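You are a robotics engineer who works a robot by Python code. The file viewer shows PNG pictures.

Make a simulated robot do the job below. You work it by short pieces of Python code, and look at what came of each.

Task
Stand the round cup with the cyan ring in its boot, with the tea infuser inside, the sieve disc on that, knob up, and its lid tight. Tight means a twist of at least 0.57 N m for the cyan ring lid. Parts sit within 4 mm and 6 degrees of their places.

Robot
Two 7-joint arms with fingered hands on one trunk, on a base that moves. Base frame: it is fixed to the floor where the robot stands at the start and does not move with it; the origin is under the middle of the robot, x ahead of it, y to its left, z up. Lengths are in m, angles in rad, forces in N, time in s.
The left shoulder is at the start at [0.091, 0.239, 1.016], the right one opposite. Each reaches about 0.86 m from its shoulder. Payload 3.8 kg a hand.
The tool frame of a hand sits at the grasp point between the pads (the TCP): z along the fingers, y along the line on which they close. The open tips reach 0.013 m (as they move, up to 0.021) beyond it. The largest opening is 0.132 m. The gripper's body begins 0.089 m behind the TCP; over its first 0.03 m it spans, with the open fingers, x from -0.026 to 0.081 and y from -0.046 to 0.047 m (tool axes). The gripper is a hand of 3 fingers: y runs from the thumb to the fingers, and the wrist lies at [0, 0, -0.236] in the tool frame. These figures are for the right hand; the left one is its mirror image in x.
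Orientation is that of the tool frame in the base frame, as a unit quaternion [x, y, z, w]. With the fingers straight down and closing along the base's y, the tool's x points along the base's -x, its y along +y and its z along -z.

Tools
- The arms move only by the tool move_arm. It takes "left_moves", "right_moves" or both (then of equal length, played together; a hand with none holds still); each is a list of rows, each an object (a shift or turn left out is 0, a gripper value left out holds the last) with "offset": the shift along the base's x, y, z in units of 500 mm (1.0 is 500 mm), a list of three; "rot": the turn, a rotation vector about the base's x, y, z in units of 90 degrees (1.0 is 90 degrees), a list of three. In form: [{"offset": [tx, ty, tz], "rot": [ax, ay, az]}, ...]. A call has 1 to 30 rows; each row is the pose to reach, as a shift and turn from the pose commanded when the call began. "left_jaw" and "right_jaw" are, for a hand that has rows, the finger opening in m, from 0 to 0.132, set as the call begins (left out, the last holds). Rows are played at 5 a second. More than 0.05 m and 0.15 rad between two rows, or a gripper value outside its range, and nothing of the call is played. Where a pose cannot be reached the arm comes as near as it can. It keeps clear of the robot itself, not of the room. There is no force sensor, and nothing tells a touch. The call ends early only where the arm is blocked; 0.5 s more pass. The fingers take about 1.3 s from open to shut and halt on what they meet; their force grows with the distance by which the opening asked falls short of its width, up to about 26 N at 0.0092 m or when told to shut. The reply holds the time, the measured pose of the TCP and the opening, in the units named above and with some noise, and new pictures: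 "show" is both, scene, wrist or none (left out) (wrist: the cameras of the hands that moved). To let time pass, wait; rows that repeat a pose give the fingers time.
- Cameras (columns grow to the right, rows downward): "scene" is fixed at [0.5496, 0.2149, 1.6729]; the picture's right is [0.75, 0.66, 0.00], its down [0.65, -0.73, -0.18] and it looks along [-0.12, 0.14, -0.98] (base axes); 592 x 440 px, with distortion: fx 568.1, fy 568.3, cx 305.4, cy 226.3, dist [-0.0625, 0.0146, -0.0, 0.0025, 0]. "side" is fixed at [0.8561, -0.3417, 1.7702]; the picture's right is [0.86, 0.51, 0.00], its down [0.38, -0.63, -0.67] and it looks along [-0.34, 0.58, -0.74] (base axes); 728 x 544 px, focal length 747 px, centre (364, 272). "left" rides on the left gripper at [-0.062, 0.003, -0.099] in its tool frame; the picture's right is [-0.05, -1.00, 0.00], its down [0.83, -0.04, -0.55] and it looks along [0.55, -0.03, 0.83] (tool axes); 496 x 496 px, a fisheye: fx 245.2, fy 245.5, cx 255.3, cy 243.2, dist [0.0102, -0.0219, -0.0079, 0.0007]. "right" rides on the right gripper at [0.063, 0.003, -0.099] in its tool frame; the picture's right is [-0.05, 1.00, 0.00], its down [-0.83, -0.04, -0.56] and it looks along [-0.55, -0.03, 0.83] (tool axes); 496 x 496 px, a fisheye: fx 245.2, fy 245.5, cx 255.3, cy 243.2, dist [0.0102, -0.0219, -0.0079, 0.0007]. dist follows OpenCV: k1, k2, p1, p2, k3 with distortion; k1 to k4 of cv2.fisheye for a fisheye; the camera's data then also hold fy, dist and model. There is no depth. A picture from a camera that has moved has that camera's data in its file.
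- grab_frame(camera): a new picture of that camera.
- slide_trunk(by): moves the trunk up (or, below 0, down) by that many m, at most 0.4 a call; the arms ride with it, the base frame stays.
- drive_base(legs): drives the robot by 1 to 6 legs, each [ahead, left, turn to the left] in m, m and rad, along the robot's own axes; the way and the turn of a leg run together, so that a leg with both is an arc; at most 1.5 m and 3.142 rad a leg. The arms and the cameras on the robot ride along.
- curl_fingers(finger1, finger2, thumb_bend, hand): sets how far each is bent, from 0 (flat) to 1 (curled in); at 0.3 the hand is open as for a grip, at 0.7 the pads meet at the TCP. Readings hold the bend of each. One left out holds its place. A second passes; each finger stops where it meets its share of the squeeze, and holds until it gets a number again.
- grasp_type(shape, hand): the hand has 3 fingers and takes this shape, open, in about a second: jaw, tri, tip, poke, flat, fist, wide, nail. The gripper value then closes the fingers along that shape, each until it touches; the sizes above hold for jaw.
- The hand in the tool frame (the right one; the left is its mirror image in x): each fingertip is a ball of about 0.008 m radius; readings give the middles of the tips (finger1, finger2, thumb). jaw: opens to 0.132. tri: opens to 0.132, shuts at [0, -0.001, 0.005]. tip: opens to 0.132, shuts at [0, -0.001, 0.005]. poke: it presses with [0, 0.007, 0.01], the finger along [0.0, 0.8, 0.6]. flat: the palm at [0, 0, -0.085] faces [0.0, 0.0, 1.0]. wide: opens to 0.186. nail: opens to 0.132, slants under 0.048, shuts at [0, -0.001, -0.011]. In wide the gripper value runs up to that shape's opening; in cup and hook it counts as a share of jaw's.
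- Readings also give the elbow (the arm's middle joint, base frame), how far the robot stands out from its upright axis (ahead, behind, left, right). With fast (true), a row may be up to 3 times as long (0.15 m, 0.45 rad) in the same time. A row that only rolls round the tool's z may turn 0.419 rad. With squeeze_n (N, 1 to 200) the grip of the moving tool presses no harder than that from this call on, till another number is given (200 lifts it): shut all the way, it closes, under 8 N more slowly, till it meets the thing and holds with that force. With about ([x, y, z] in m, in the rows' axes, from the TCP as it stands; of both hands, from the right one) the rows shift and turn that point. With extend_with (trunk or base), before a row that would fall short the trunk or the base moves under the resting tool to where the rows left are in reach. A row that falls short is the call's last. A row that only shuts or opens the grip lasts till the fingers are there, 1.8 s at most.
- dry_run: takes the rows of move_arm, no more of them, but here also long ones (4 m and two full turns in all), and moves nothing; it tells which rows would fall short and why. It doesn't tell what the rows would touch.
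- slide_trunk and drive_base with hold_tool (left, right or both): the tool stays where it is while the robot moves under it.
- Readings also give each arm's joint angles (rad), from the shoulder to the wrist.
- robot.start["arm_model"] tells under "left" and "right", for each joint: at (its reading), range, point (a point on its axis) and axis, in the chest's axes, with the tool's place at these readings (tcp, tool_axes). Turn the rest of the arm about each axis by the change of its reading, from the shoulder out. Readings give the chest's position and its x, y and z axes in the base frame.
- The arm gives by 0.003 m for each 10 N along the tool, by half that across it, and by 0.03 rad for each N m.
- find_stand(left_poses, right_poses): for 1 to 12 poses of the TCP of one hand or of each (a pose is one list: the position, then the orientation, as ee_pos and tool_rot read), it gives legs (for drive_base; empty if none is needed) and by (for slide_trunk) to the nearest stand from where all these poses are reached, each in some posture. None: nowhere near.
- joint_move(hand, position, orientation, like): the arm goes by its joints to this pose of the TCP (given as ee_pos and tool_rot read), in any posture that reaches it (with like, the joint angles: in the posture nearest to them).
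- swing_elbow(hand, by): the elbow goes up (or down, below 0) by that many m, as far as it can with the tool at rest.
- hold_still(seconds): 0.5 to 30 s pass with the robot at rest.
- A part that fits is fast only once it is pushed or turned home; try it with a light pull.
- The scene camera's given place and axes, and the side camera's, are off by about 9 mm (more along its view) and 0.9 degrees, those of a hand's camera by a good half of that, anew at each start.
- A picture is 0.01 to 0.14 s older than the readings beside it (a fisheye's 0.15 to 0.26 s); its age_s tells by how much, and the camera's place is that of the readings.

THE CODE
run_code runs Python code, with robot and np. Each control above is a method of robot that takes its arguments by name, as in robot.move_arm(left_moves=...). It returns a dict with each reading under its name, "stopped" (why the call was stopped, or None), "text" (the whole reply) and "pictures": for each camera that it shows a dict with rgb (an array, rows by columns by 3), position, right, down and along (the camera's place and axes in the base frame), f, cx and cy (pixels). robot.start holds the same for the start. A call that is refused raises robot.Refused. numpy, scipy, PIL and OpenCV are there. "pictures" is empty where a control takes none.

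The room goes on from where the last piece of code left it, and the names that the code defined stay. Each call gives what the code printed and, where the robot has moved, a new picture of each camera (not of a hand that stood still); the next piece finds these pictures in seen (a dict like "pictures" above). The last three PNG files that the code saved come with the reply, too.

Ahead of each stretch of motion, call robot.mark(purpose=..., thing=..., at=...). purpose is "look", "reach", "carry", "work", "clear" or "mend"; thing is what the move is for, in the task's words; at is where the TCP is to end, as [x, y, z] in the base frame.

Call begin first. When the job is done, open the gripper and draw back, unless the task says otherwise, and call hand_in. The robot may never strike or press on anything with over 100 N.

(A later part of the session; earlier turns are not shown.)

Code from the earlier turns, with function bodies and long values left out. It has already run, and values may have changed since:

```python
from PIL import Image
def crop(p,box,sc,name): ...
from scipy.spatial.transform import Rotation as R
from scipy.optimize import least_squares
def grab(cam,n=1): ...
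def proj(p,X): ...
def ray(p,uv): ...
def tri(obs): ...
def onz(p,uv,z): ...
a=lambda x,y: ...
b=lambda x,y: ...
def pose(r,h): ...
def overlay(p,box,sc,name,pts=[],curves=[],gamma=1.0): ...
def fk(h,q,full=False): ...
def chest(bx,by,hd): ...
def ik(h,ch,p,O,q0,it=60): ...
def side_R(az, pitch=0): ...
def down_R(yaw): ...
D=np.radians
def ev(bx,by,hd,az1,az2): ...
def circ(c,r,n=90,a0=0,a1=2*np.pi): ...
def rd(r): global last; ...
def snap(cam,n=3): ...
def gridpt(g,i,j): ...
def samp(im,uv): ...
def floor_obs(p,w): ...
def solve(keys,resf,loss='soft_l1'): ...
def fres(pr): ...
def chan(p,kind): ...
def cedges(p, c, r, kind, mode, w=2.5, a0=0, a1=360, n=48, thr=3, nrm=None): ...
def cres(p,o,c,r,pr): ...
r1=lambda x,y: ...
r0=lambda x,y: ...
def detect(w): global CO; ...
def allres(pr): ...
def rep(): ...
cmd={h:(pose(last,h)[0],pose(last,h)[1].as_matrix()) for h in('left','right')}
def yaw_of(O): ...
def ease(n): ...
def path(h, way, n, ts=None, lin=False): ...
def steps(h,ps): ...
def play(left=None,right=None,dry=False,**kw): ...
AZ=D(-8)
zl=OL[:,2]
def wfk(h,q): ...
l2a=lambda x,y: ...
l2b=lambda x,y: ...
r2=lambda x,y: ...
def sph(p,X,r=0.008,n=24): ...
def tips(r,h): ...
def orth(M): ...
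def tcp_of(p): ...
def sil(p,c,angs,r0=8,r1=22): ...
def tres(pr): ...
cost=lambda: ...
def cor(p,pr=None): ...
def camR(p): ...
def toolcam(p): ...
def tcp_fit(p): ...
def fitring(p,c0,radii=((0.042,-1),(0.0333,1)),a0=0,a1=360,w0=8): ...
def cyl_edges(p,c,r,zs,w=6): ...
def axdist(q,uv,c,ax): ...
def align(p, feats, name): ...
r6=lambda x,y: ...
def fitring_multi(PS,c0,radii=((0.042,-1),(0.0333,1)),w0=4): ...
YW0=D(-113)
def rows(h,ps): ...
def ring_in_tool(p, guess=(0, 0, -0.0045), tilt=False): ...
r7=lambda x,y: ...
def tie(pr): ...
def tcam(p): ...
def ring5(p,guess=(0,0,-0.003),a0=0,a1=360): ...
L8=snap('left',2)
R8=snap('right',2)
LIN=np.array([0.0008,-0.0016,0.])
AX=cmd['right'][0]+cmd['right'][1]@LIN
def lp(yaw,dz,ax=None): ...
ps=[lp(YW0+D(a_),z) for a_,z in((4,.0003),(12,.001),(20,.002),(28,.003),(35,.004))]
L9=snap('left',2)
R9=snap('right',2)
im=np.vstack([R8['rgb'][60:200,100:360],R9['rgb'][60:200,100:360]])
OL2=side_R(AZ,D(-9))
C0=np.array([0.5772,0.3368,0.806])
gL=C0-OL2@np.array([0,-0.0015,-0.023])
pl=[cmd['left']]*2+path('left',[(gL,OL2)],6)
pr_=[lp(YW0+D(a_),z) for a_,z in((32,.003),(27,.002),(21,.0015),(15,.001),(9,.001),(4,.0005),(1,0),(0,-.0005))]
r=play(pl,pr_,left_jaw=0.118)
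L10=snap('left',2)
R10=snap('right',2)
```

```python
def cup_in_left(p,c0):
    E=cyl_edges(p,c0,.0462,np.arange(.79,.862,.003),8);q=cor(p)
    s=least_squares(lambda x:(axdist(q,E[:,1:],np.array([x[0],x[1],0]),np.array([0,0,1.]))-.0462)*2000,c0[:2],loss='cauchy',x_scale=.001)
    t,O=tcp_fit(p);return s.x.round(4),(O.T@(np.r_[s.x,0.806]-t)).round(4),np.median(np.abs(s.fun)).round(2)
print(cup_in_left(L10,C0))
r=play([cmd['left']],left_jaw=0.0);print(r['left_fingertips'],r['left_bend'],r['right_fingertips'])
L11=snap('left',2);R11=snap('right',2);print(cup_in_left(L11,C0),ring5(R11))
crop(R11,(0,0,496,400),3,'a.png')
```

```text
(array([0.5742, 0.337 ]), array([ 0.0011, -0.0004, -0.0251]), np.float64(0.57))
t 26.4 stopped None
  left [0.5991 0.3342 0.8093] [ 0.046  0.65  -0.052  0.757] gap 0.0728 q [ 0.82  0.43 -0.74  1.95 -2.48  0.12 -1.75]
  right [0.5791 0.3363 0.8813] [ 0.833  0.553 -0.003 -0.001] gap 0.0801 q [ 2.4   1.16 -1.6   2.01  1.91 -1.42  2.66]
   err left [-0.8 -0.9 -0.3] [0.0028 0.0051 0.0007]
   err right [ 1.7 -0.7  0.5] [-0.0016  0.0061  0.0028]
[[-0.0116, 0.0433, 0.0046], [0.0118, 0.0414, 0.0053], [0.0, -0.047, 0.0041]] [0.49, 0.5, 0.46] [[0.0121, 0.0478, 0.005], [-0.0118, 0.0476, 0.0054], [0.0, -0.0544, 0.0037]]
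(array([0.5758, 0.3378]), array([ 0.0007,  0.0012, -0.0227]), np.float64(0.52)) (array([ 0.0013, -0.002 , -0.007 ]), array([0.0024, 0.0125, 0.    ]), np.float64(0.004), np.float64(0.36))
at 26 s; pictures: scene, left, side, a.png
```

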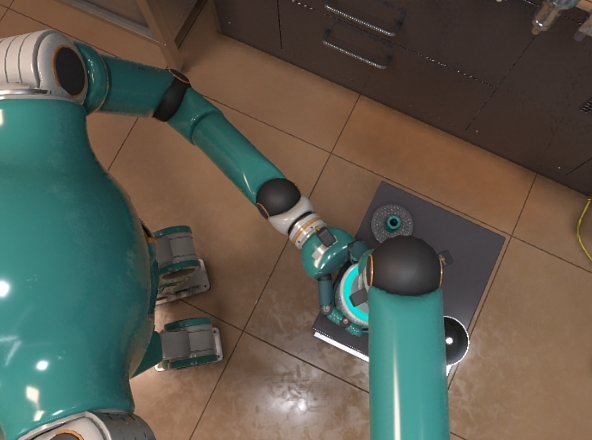

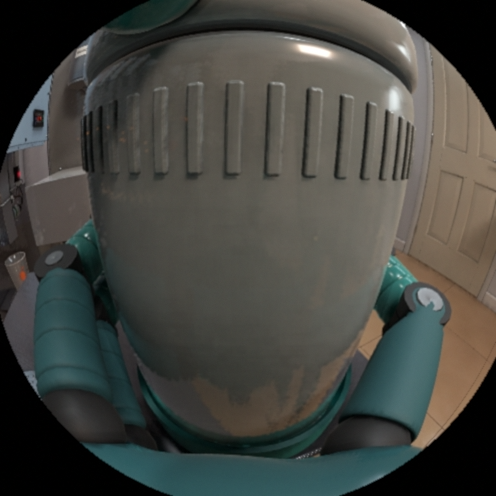

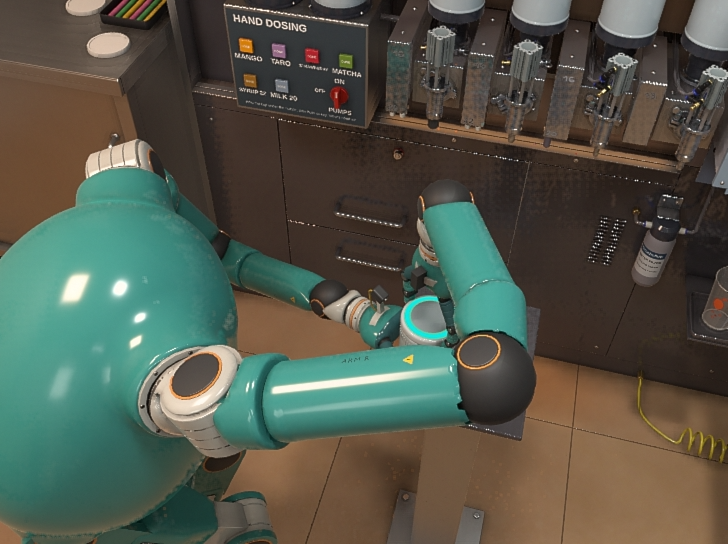

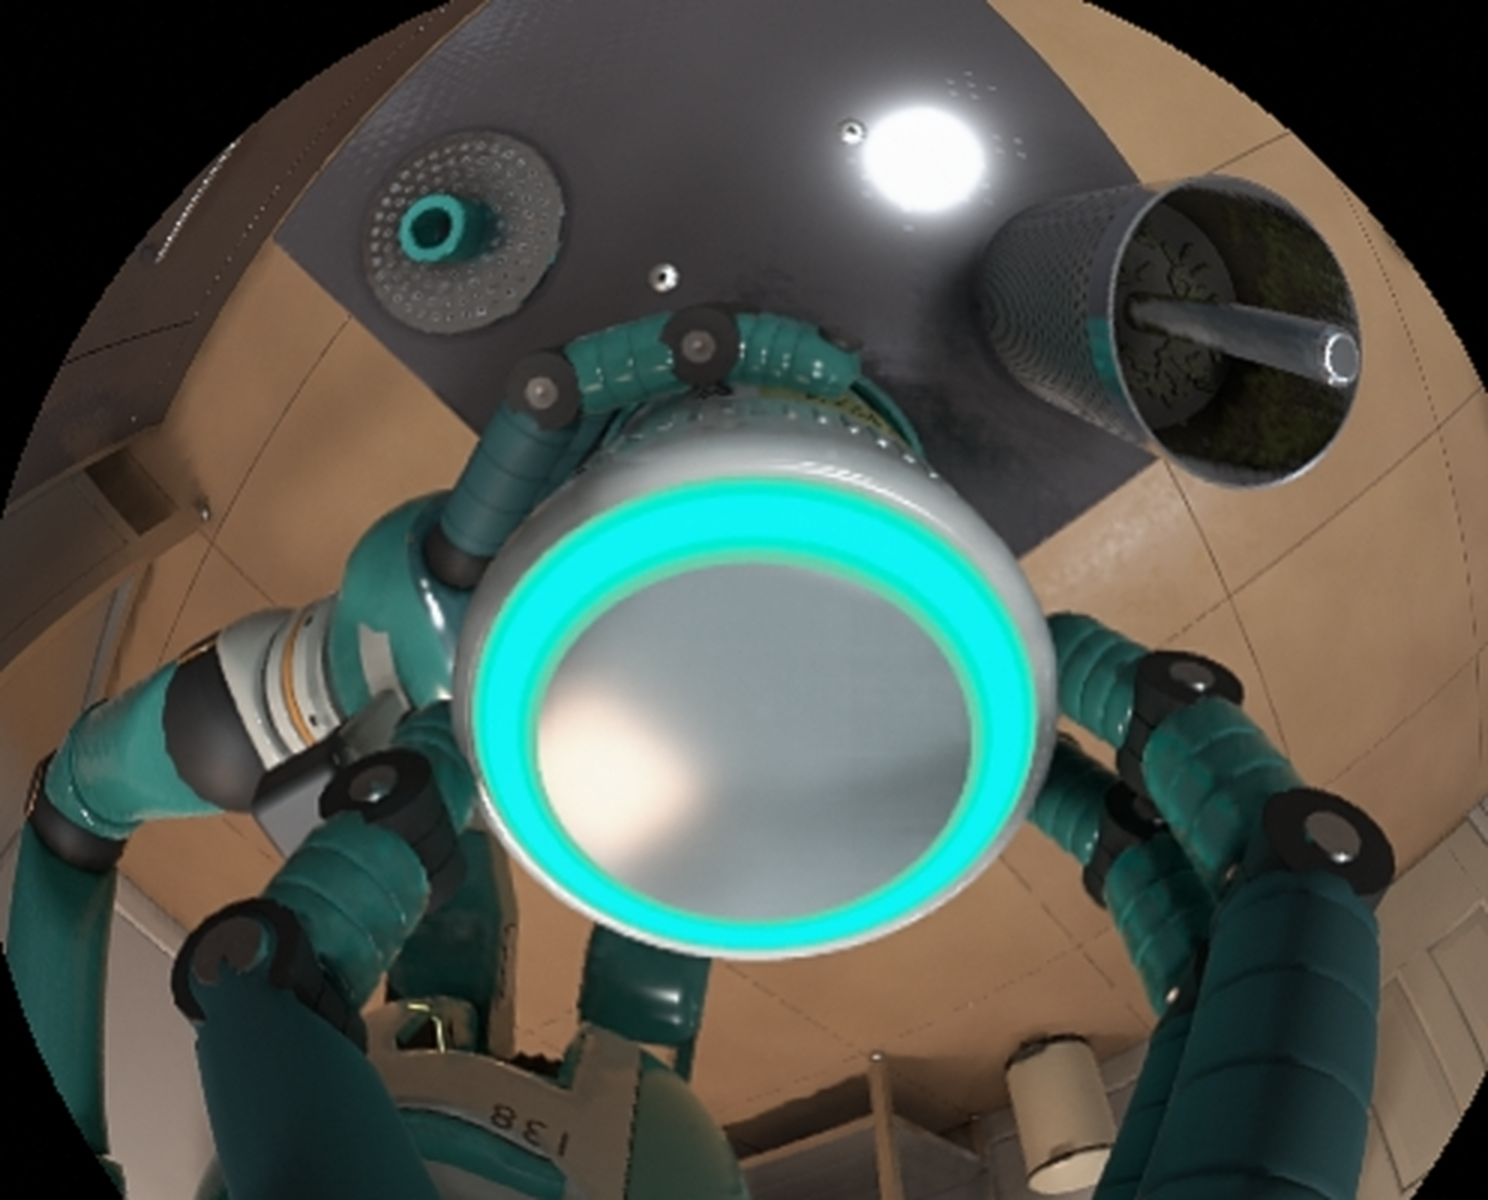

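```python
robot.mark(purpose='work',thing='cyan ring lid',at=AX.tolist())
ps=[lp(YW0+D(a_),-.0005) for a_ in(3,8,13,18,24)]
r=play(right=ps);print(r['right_fingertips'],r['left_fingertips'])
L12=snap('left',2);R12=snap('right',2);print(ring5(R12))
Image.fromarray(np.vstack([L11['rgb'][:300,60:440],L12['rgb'][:300,60:440]])).resize((380*3,600*3),Image.BICUBIC).save('a.png')
im=np.vstack([R11['rgb'][60:200,100:360],R12['rgb'][60:200,100:360]]);Image.fromarray(im).resize((260*5,280*5),Image.BICUBIC).save('b.png')
```

```text
t 28.0 stopped None
  left [0.6033 0.3345 0.8095] [ 0.037  0.652 -0.041  0.757] gap 0.0622 q [ 0.79  0.39 -0.72  1.94 -2.51  0.13 -1.77]
  right [0.576  0.3384 0.8818] [ 0.711  0.703 -0.005 -0.006] gap 0.0788 q [ 2.36  1.16 -1.55  2.01  1.9  -1.43  2.28]
   err left [ 3.4 -0.6 -0.1] [0.0036 0.0081 0.0292]
   err right [-1.8  0.8  1. ] [ 0.0013  0.0156 -0.0288]
[[0.0114, 0.0467, 0.0045], [-0.0122, 0.0462, 0.0046], [0.0, -0.0555, 0.0027]] [[-0.0128, 0.0357, 0.0048], [0.012, 0.0355, 0.0041], [-0.0003, -0.0418, 0.003]]
(array([ 0.0018, -0.0042, -0.0073]), array([0.0095, 0.0244, 0.    ]), np.float64(0.004), np.float64(0.37))
at 28 s; pictures: scene, right, left, side, a.png, b.png
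```

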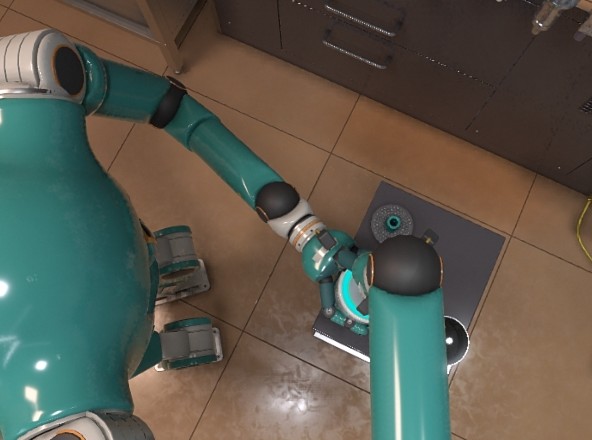

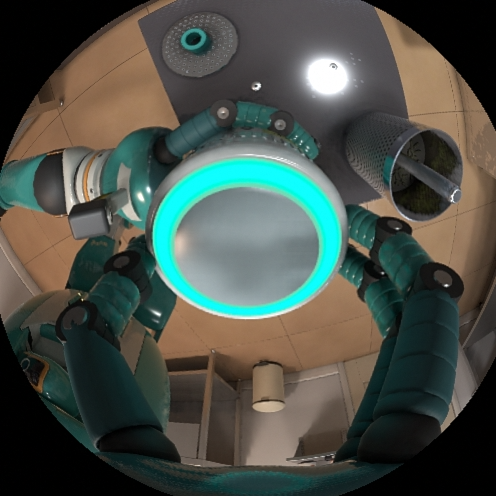

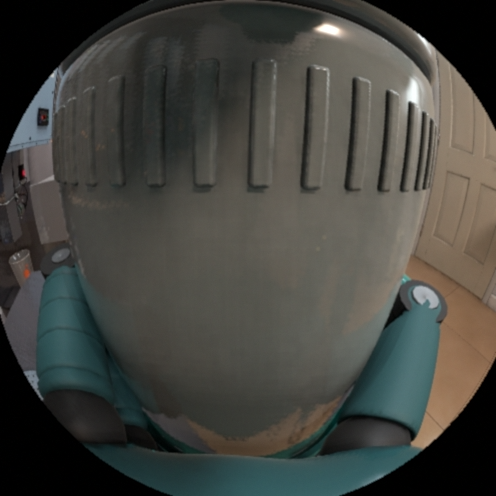

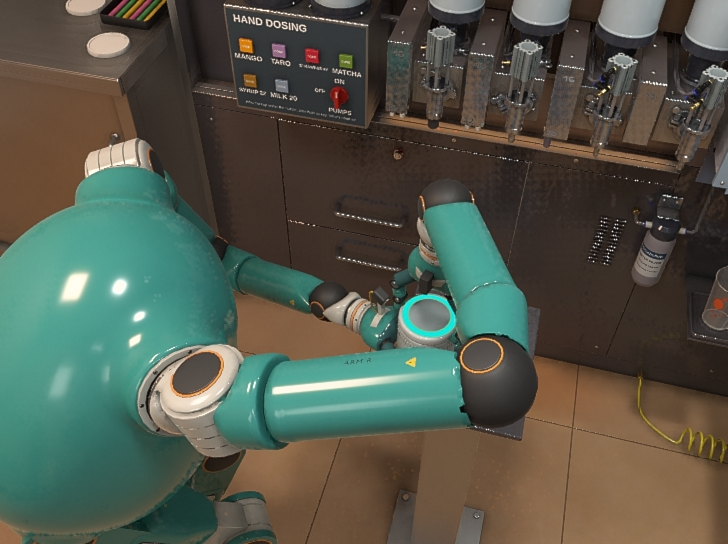

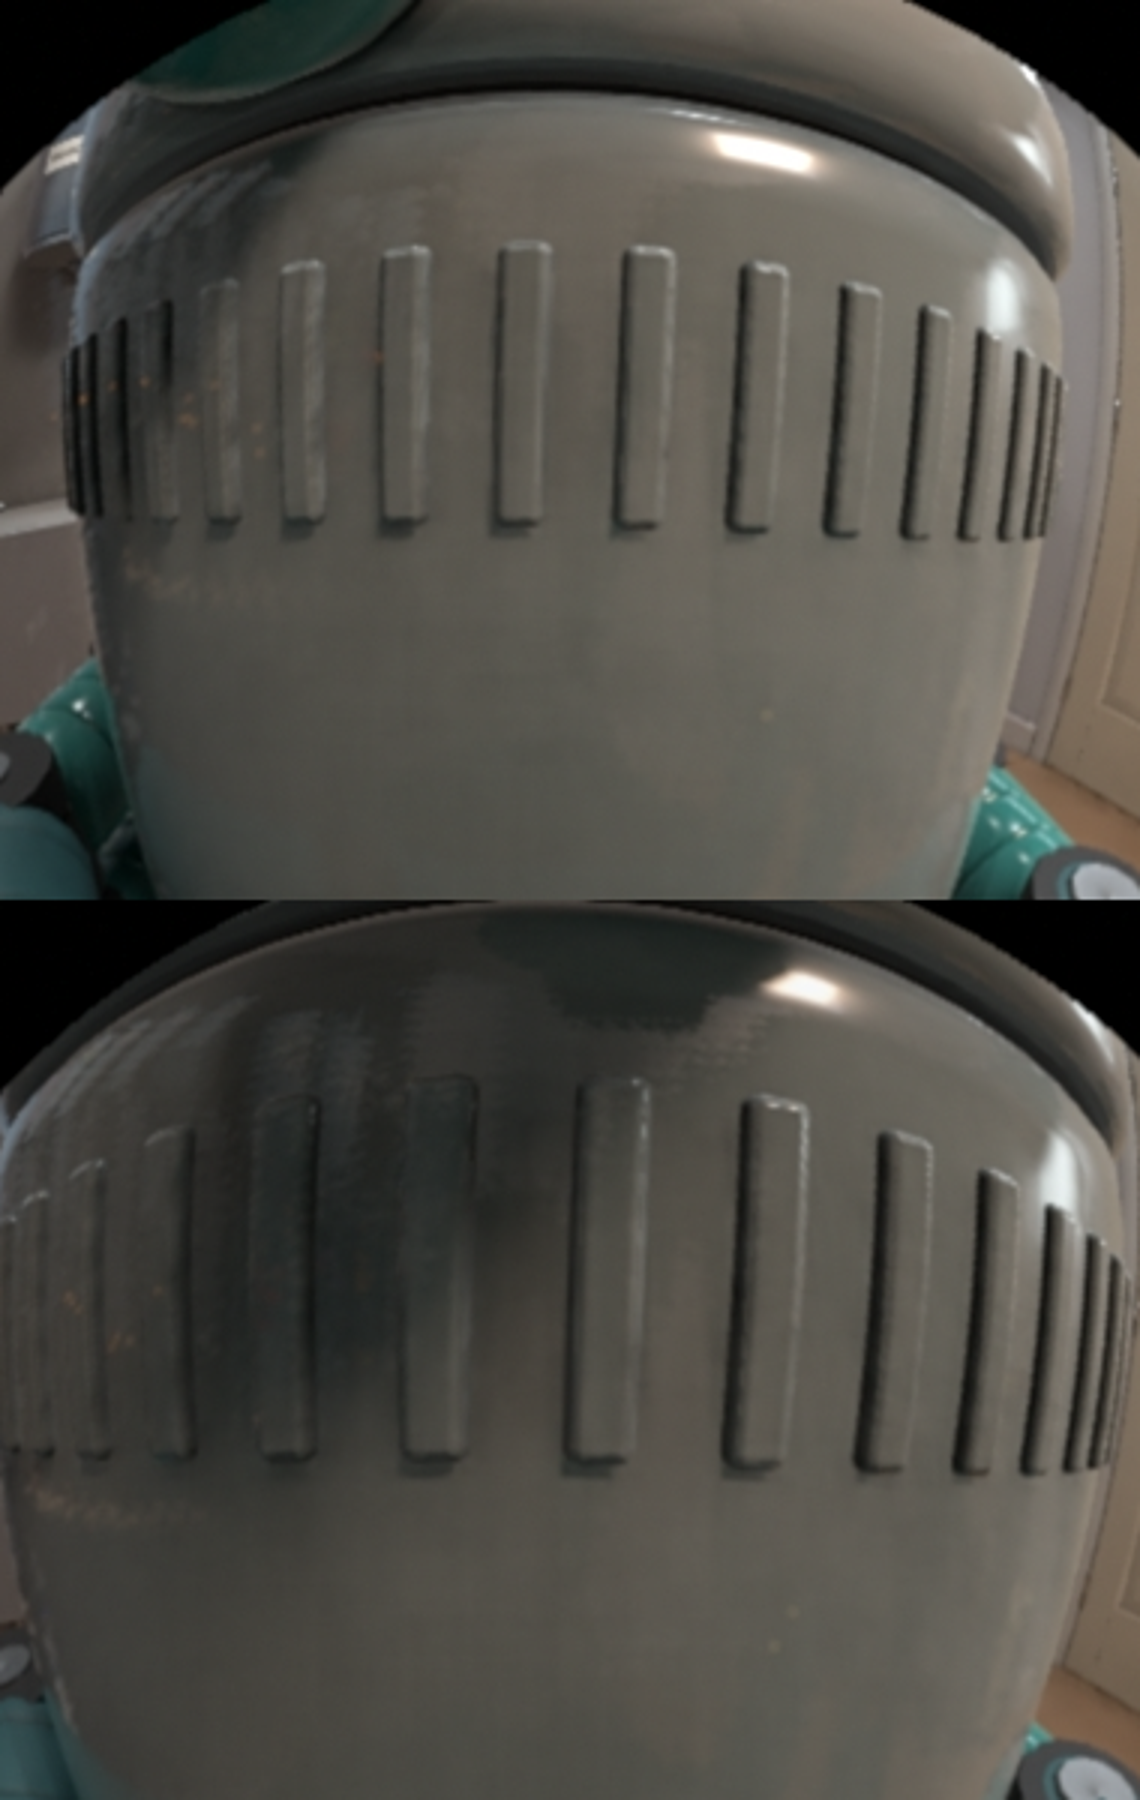

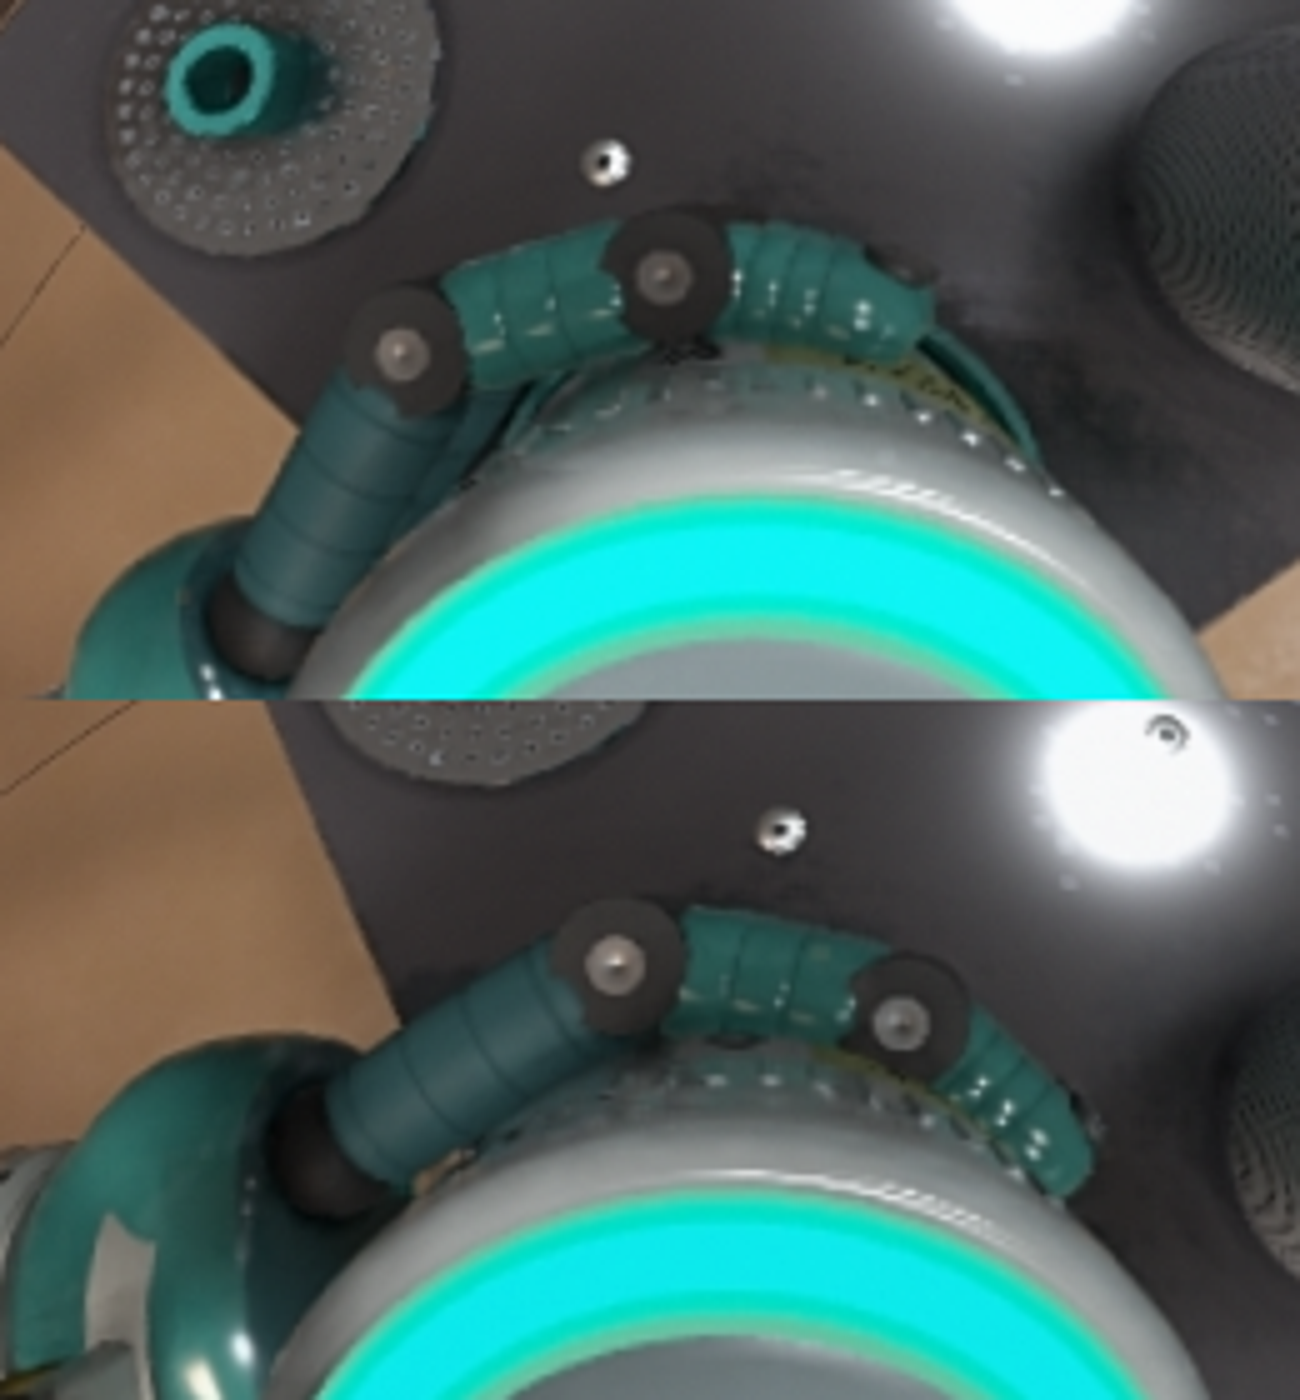

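```python
gL2=cmd['left'][0]+0.007*zl
robot.mark(purpose='work',thing='cyan ring lid',at=AX.tolist())
ps=[lp(YW0+D(a_),-.0005) for a_ in(28,34,40,46,52)]
r=play(path('left',[(gL2,OL2)],5,lin=True),ps);print(r['right_fingertips'],r['left_fingertips'])
L13=snap('left',2);R13=snap('right',2);print(ring5(R13))
Image.fromarray(np.vstack([L12['rgb'][:300,40:460],L13['rgb'][:300,40:460]])).resize((420*2,600*2),Image.BICUBIC).save('a.png')
im=np.vstack([R12['rgb'][60:200,100:360],R13['rgb'][60:200,100:360]]);Image.fromarray(im).resize((260*5,280*5),Image.BICUBIC).save('b.png')
```

```text
t 29.3 stopped None
  left [0.6059 0.3342 0.8101] [ 0.045  0.65  -0.049  0.757] gap 0.0617 q [ 0.83  0.41 -0.74  1.92 -2.49  0.12 -1.76]
  right [0.5767 0.3409 0.8803] [0.507 0.862 0.    0.   ] gap 0.0796 q [ 2.34  1.15 -1.52  2.    1.88 -1.46  1.78]
   err left [-0.9  0.1  0.5] [0.0051 0.0049 0.0066]
   err right [-1.3  2.4 -0.5] [0.     0.     0.0013]
[[0.0114, 0.0467, 0.0045], [-0.0119, 0.0472, 0.0055], [0.0006, -0.0549, 0.0024]] [[-0.0128, 0.0357, 0.0048], [0.0126, 0.0346, 0.0042], [-0.0003, -0.0418, 0.003]]
(array([ 0.0019, -0.0035, -0.0072]), array([0.0071, 0.0258, 0.    ]), np.float64(0.0039), np.float64(0.39))
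at 29 s; pictures: scene, right, side, a.png, b.png
```

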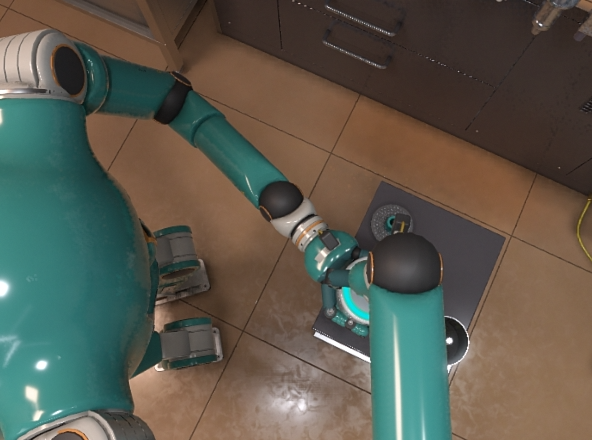

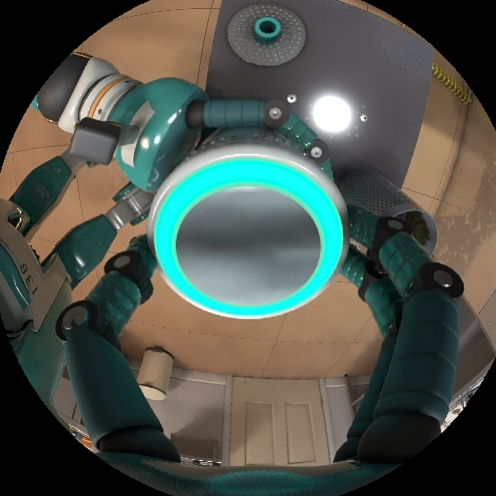

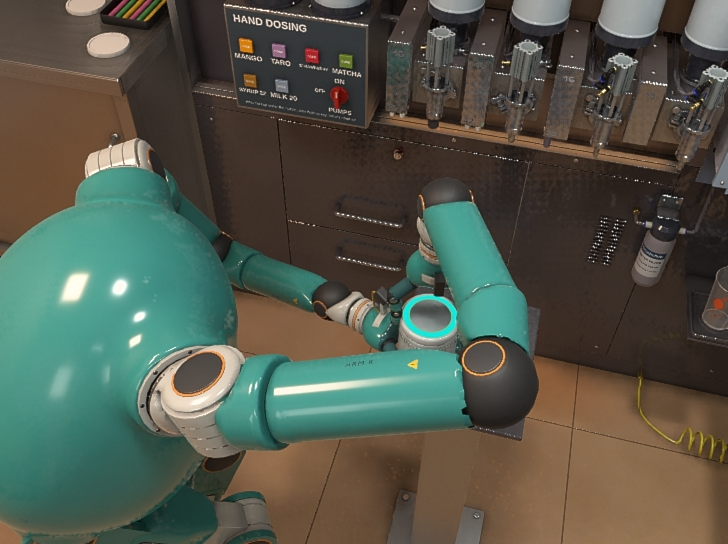

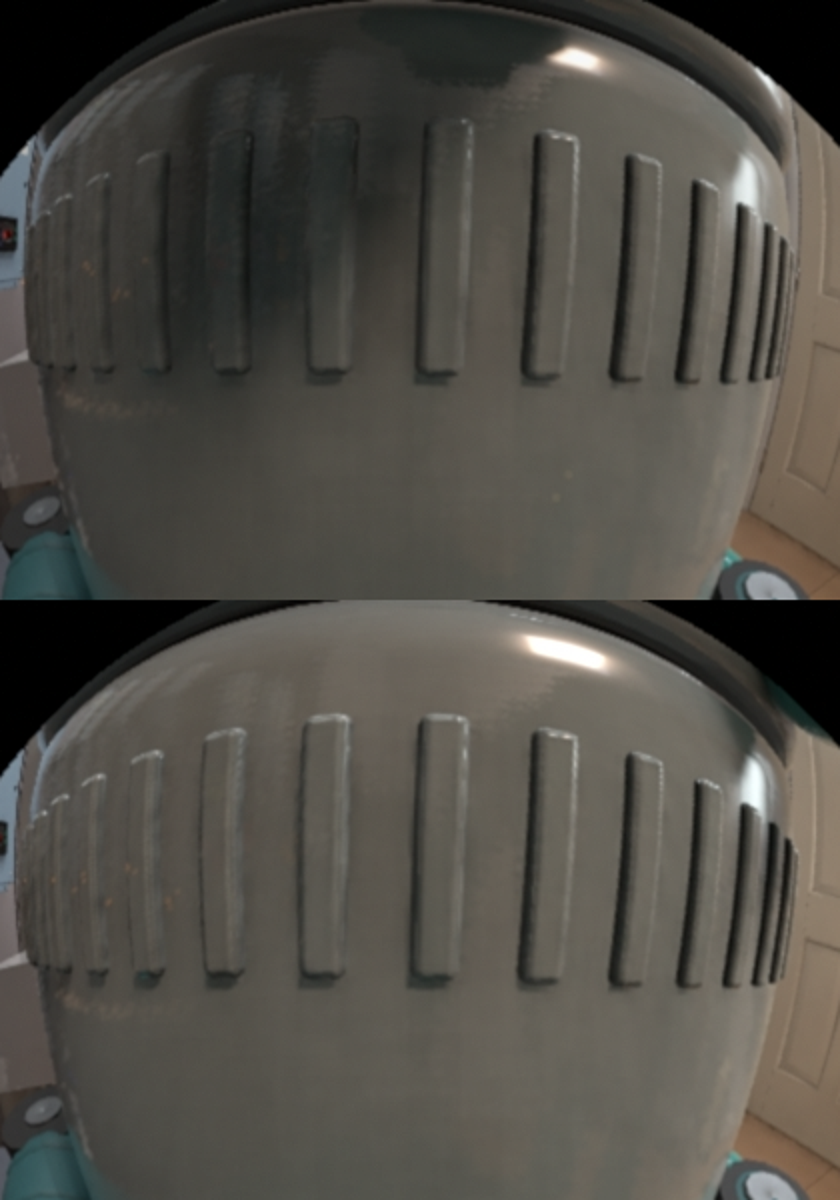

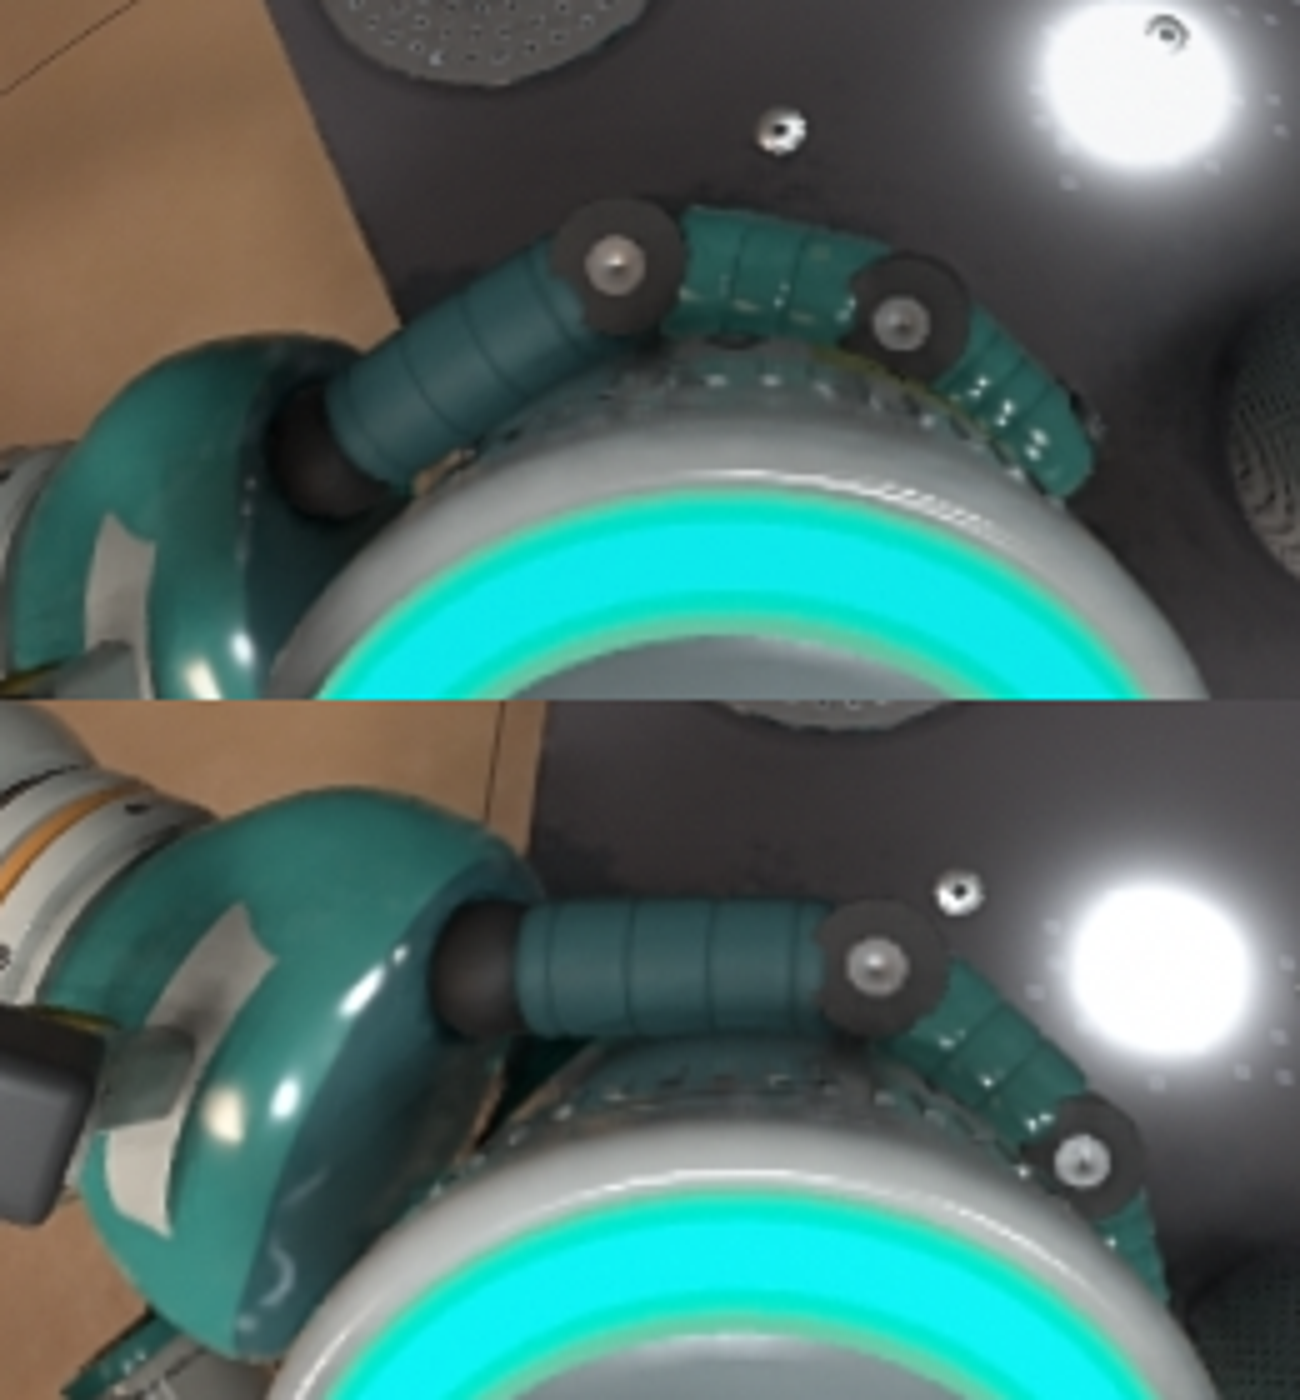

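```python
print(AX,tcp_of(R13)[0]-cmd['right'][0])
LIN=np.array([0.001,-0.0032,0.]);AX=np.array([0.5745,0.339,AX[2]])
def turn(a0,a1,z0,z1,n):
    return [lp(YW0+D(a0+(a1-a0)*s),z0+(z1-z0)*s) for s in ease(n)]
robot.mark(purpose='work',thing='cyan ring lid',at=(AX+[0,0,.002]).tolist())
try: r=play(right=turn(52,180,0,0.002,10))
except robot.Refused as e:
    print('refused',e);r=play(right=turn(52,180,0,0.002,19))
print(r['right_fingertips'])
L14=snap('left',2);R14=snap('right',2);print(ring5(R14),tcp_of(R14)[0]-cmd['right'][0])
Image.fromarray(np.vstack([L13['rgb'][:130,40:460],L14['rgb'][:130,40:460]])).resize((420*3,260*3),Image.BICUBIC).save('a.png')
```

```text
[0.57620224 0.33837794 0.88128067] [-0.00034069  0.00170109  0.00053195]
t 31.7 stopped None
  left [0.6075 0.3344 0.8092] [ 0.045  0.648 -0.051  0.758] gap 0.0618 q [ 0.83  0.42 -0.75  1.92 -2.48  0.09 -1.75]
  right [0.5722 0.3406 0.8835] [-0.551  0.834  0.    -0.001] gap 0.0797 q [ 2.18  1.12 -1.31  2.    1.82 -1.58 -0.41]
   err left [ 0.7  0.3 -0.4] [0.0023 0.0008 0.0034]
   err right [ 0.3 -0.6  0.2] [-0.0011  0.0017 -0.0017]
[[0.0121, 0.0496, 0.0051], [-0.0127, 0.048, 0.005], [0.0004, -0.0542, 0.0045]]
(array([ 0.0018, -0.002 , -0.0071]), array([0.005 , 0.0209, 0.    ]), np.float64(0.0039), np.float64(0.38)) [ 6.42654451e-04  8.09430320e-04 -6.27655519e-05]
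at 32 s; pictures: scene, right, side, a.png
```

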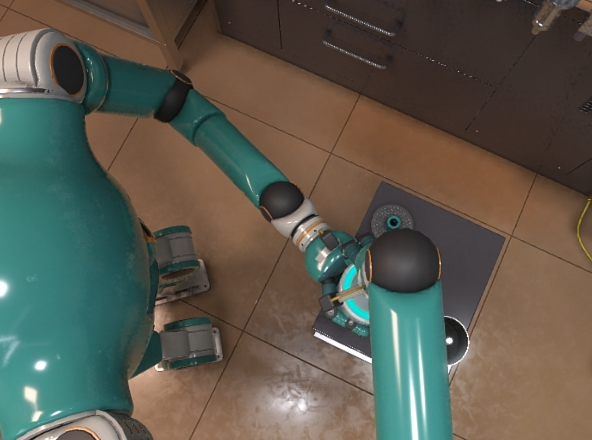

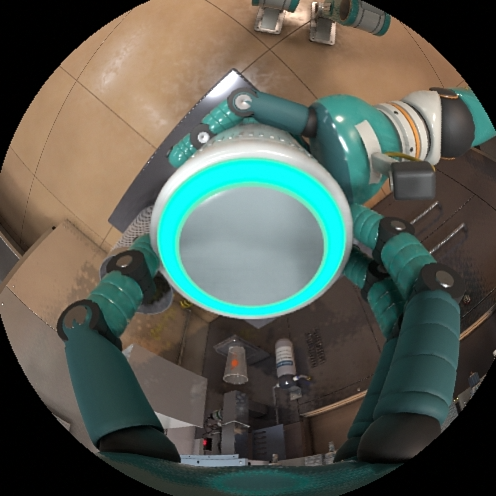

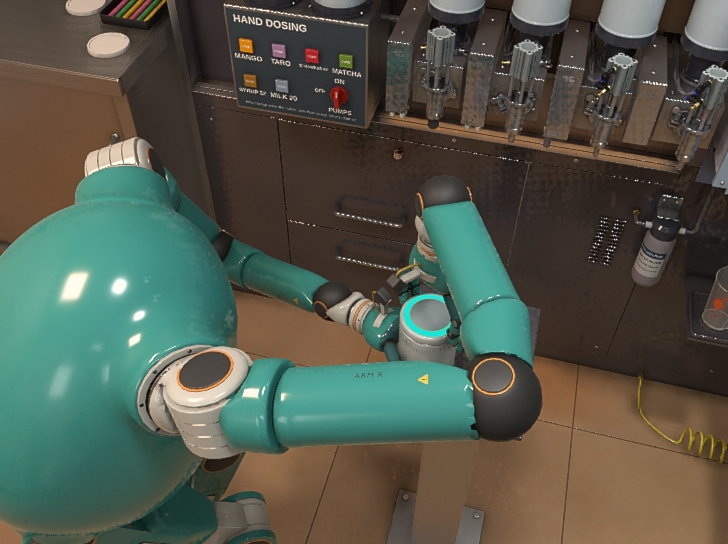

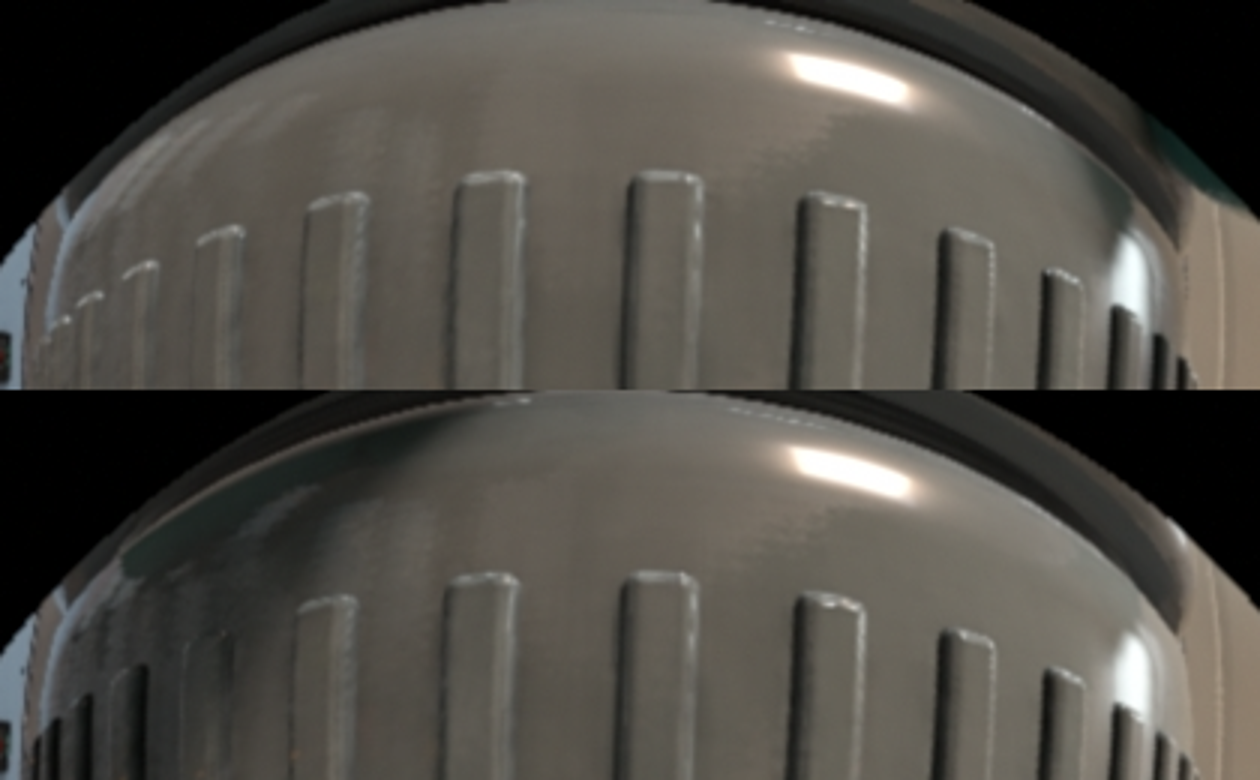

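```python
LIN=np.array([0.001,-0.0022,0.]);AX=np.array([0.5742,0.339,AX[2]])
robot.mark(purpose='work',thing='cyan ring lid',at=(AX+[0,0,.009]).tolist())
ps=turn(180,318,0.002,0.0055,10)+[lp(YW0+D(318),.0075),lp(YW0+D(318),.009)]
r=play(right=ps);print(r['right_fingertips'])
L15=snap('left',2);R15=snap('right',2);print(ring5(R15),tcp_of(R15)[0]-cmd['right'][0],tcp_of(L15)[0]-cmd['left'][0])
Image.fromarray(np.vstack([L14['rgb'][:200,20:480],L15['rgb'][:200,20:480]])).resize((460*3,400*3),Image.BICUBIC).save('a.png')
```

```text
t 34.3 stopped None
  left [0.6095 0.3395 0.8105] [ 0.022  0.657 -0.024  0.753] gap 0.0608 q [ 0.75  0.31 -0.66  1.94 -2.56  0.2  -1.8 ]
  right [0.5726 0.338  0.8884] [ 0.983  0.186 -0.003 -0.001] gap 0.0785 q [ 2.08  1.1  -1.15  2.    1.79 -1.68 -2.73]
   err left [2.7 5.4 0.9] [0.0038 0.0209 0.0745]
   err right [-1.6  1.4 -1.9] [ 0.0007  0.0063 -0.0623]
[[0.0115, 0.0476, 0.0047], [-0.0127, 0.0472, 0.0048], [0.0001, -0.0548, 0.0044]]
(array([ 0.0054, -0.003 , -0.0071]), array([ 0.0135, -0.0124,  0.    ]), np.float64(0.004), np.float64(0.31)) [-0.00046583  0.00191028 -0.00317664] [0.00091621 0.0053772  0.00129322]
at 34 s; pictures: scene, right, left, side, a.png
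```

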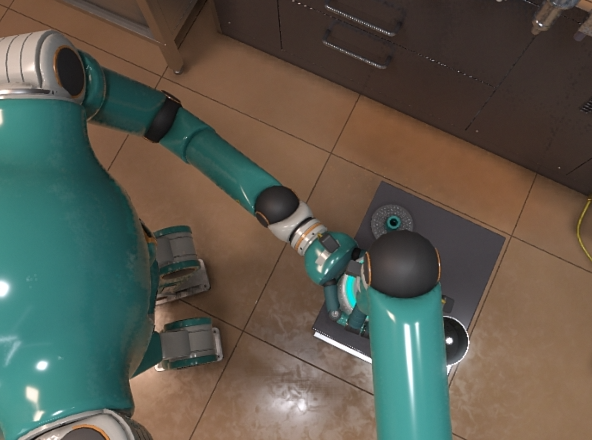

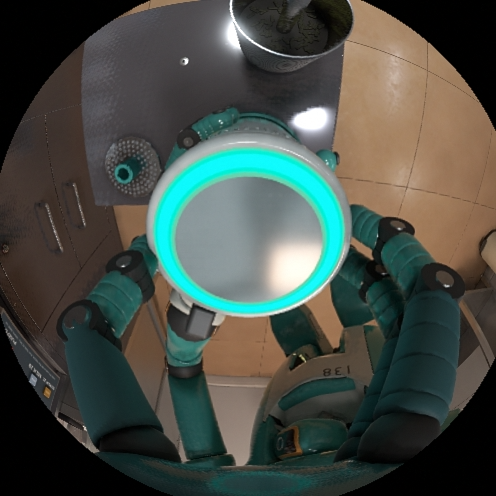

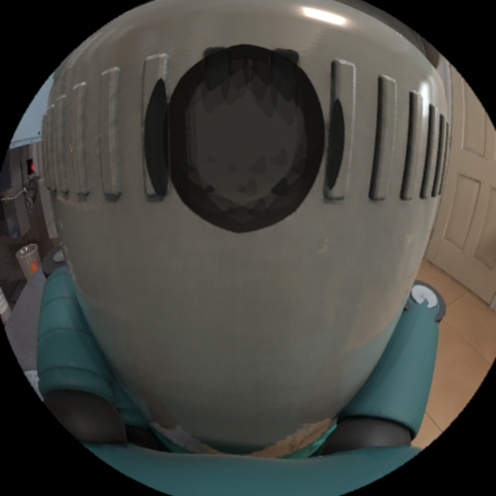

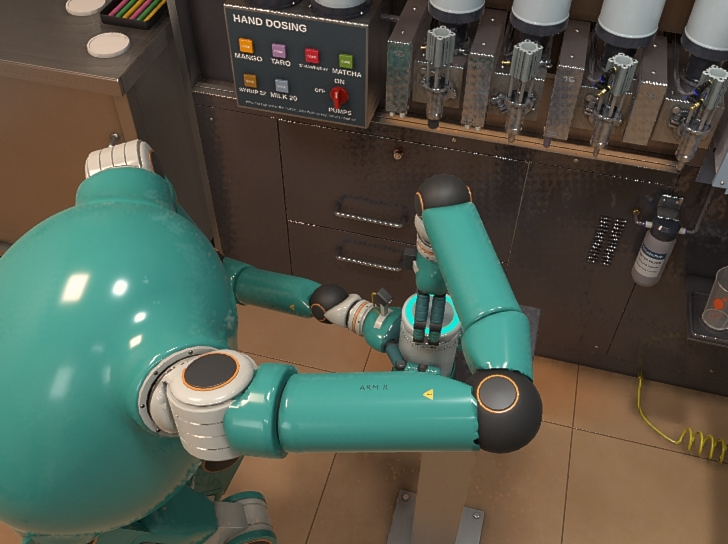

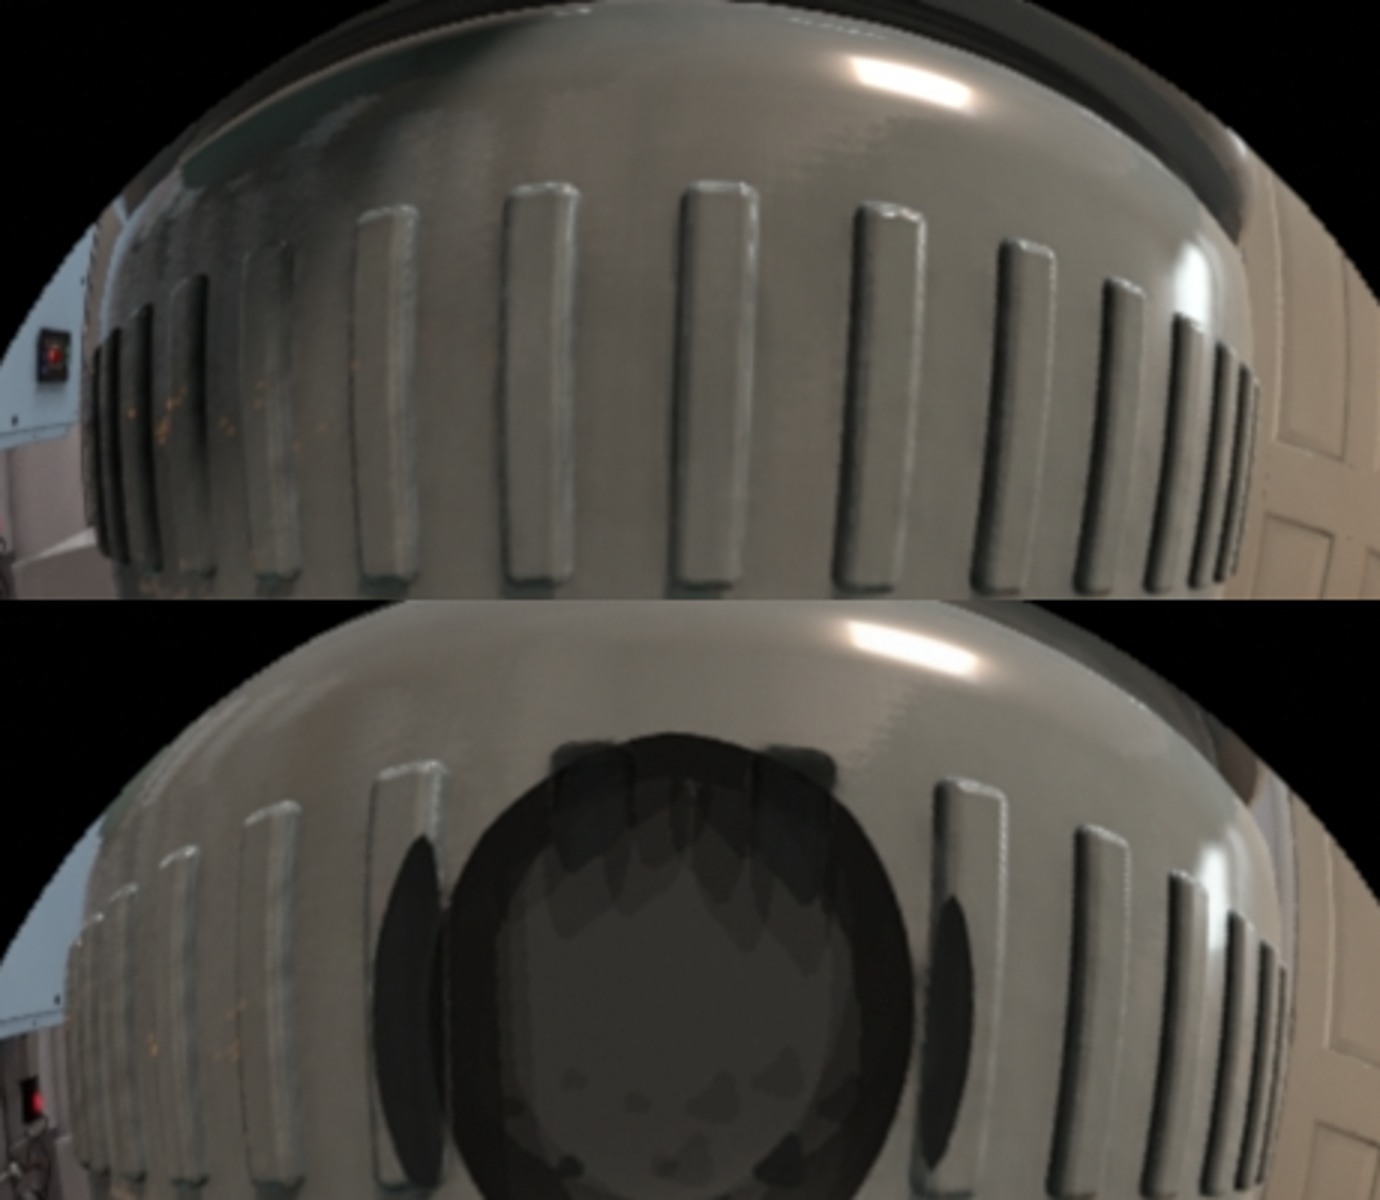

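```python
SD15=snap('side',4);SC15=snap('scene',4)
crop(SD15,(360,275,475,395),10,'a.png')
overlay(R15,(110,70,380,380),4,'b.png',gamma=.7)
crop(SC15,(295,230,400,350),8,'c.png')
for p in(L11,L12,L13,L14,L15):
    t,O=tcp_of(p);print(t.round(4),R.from_matrix(O@OL2.T).as_rotvec().round(4))
for p in(R8,R11,R12,R13,R14,R15):
    t,O=tcp_fit(p);c_,tl,_,_=ring5(p);print('lid world',(t+O@c_).round(4),'normal',(O@R.from_rotvec(tl-[0,0.012,0]).apply([0,0,-1])).round(3))
```

```text
[0.5977 0.3335 0.8101] [0.0028 0.0027 0.0006]
[0.6033 0.335  0.8107] [0.006  0.0069 0.0281]
[0.606  0.3336 0.8107] [0.0058 0.0055 0.0046]
[0.6062 0.3347 0.8113] [0.0022 0.0001 0.005 ]
[0.6078 0.3395 0.8109] [0.0046 0.02   0.074 ]
lid world [0.5779 0.339  0.888 ] normal [-0.004  0.     1.   ]
lid world [0.5781 0.3392 0.8886] normal [0.008 0.002 1.   ]
lid world [0.5728 0.3404 0.889 ] normal [ 0.022 -0.016  1.   ]
lid world [0.5737 0.3401 0.8885] normal [ 0.012 -0.007  1.   ]
lid world [0.5737 0.3395 0.8903] normal [0.002 0.01  1.   ]
lid world [0.5777 0.3433 0.8942] normal [ 0.032 -0.003  0.999]
at 34 s; pictures: a.png, b.png, c.png
```

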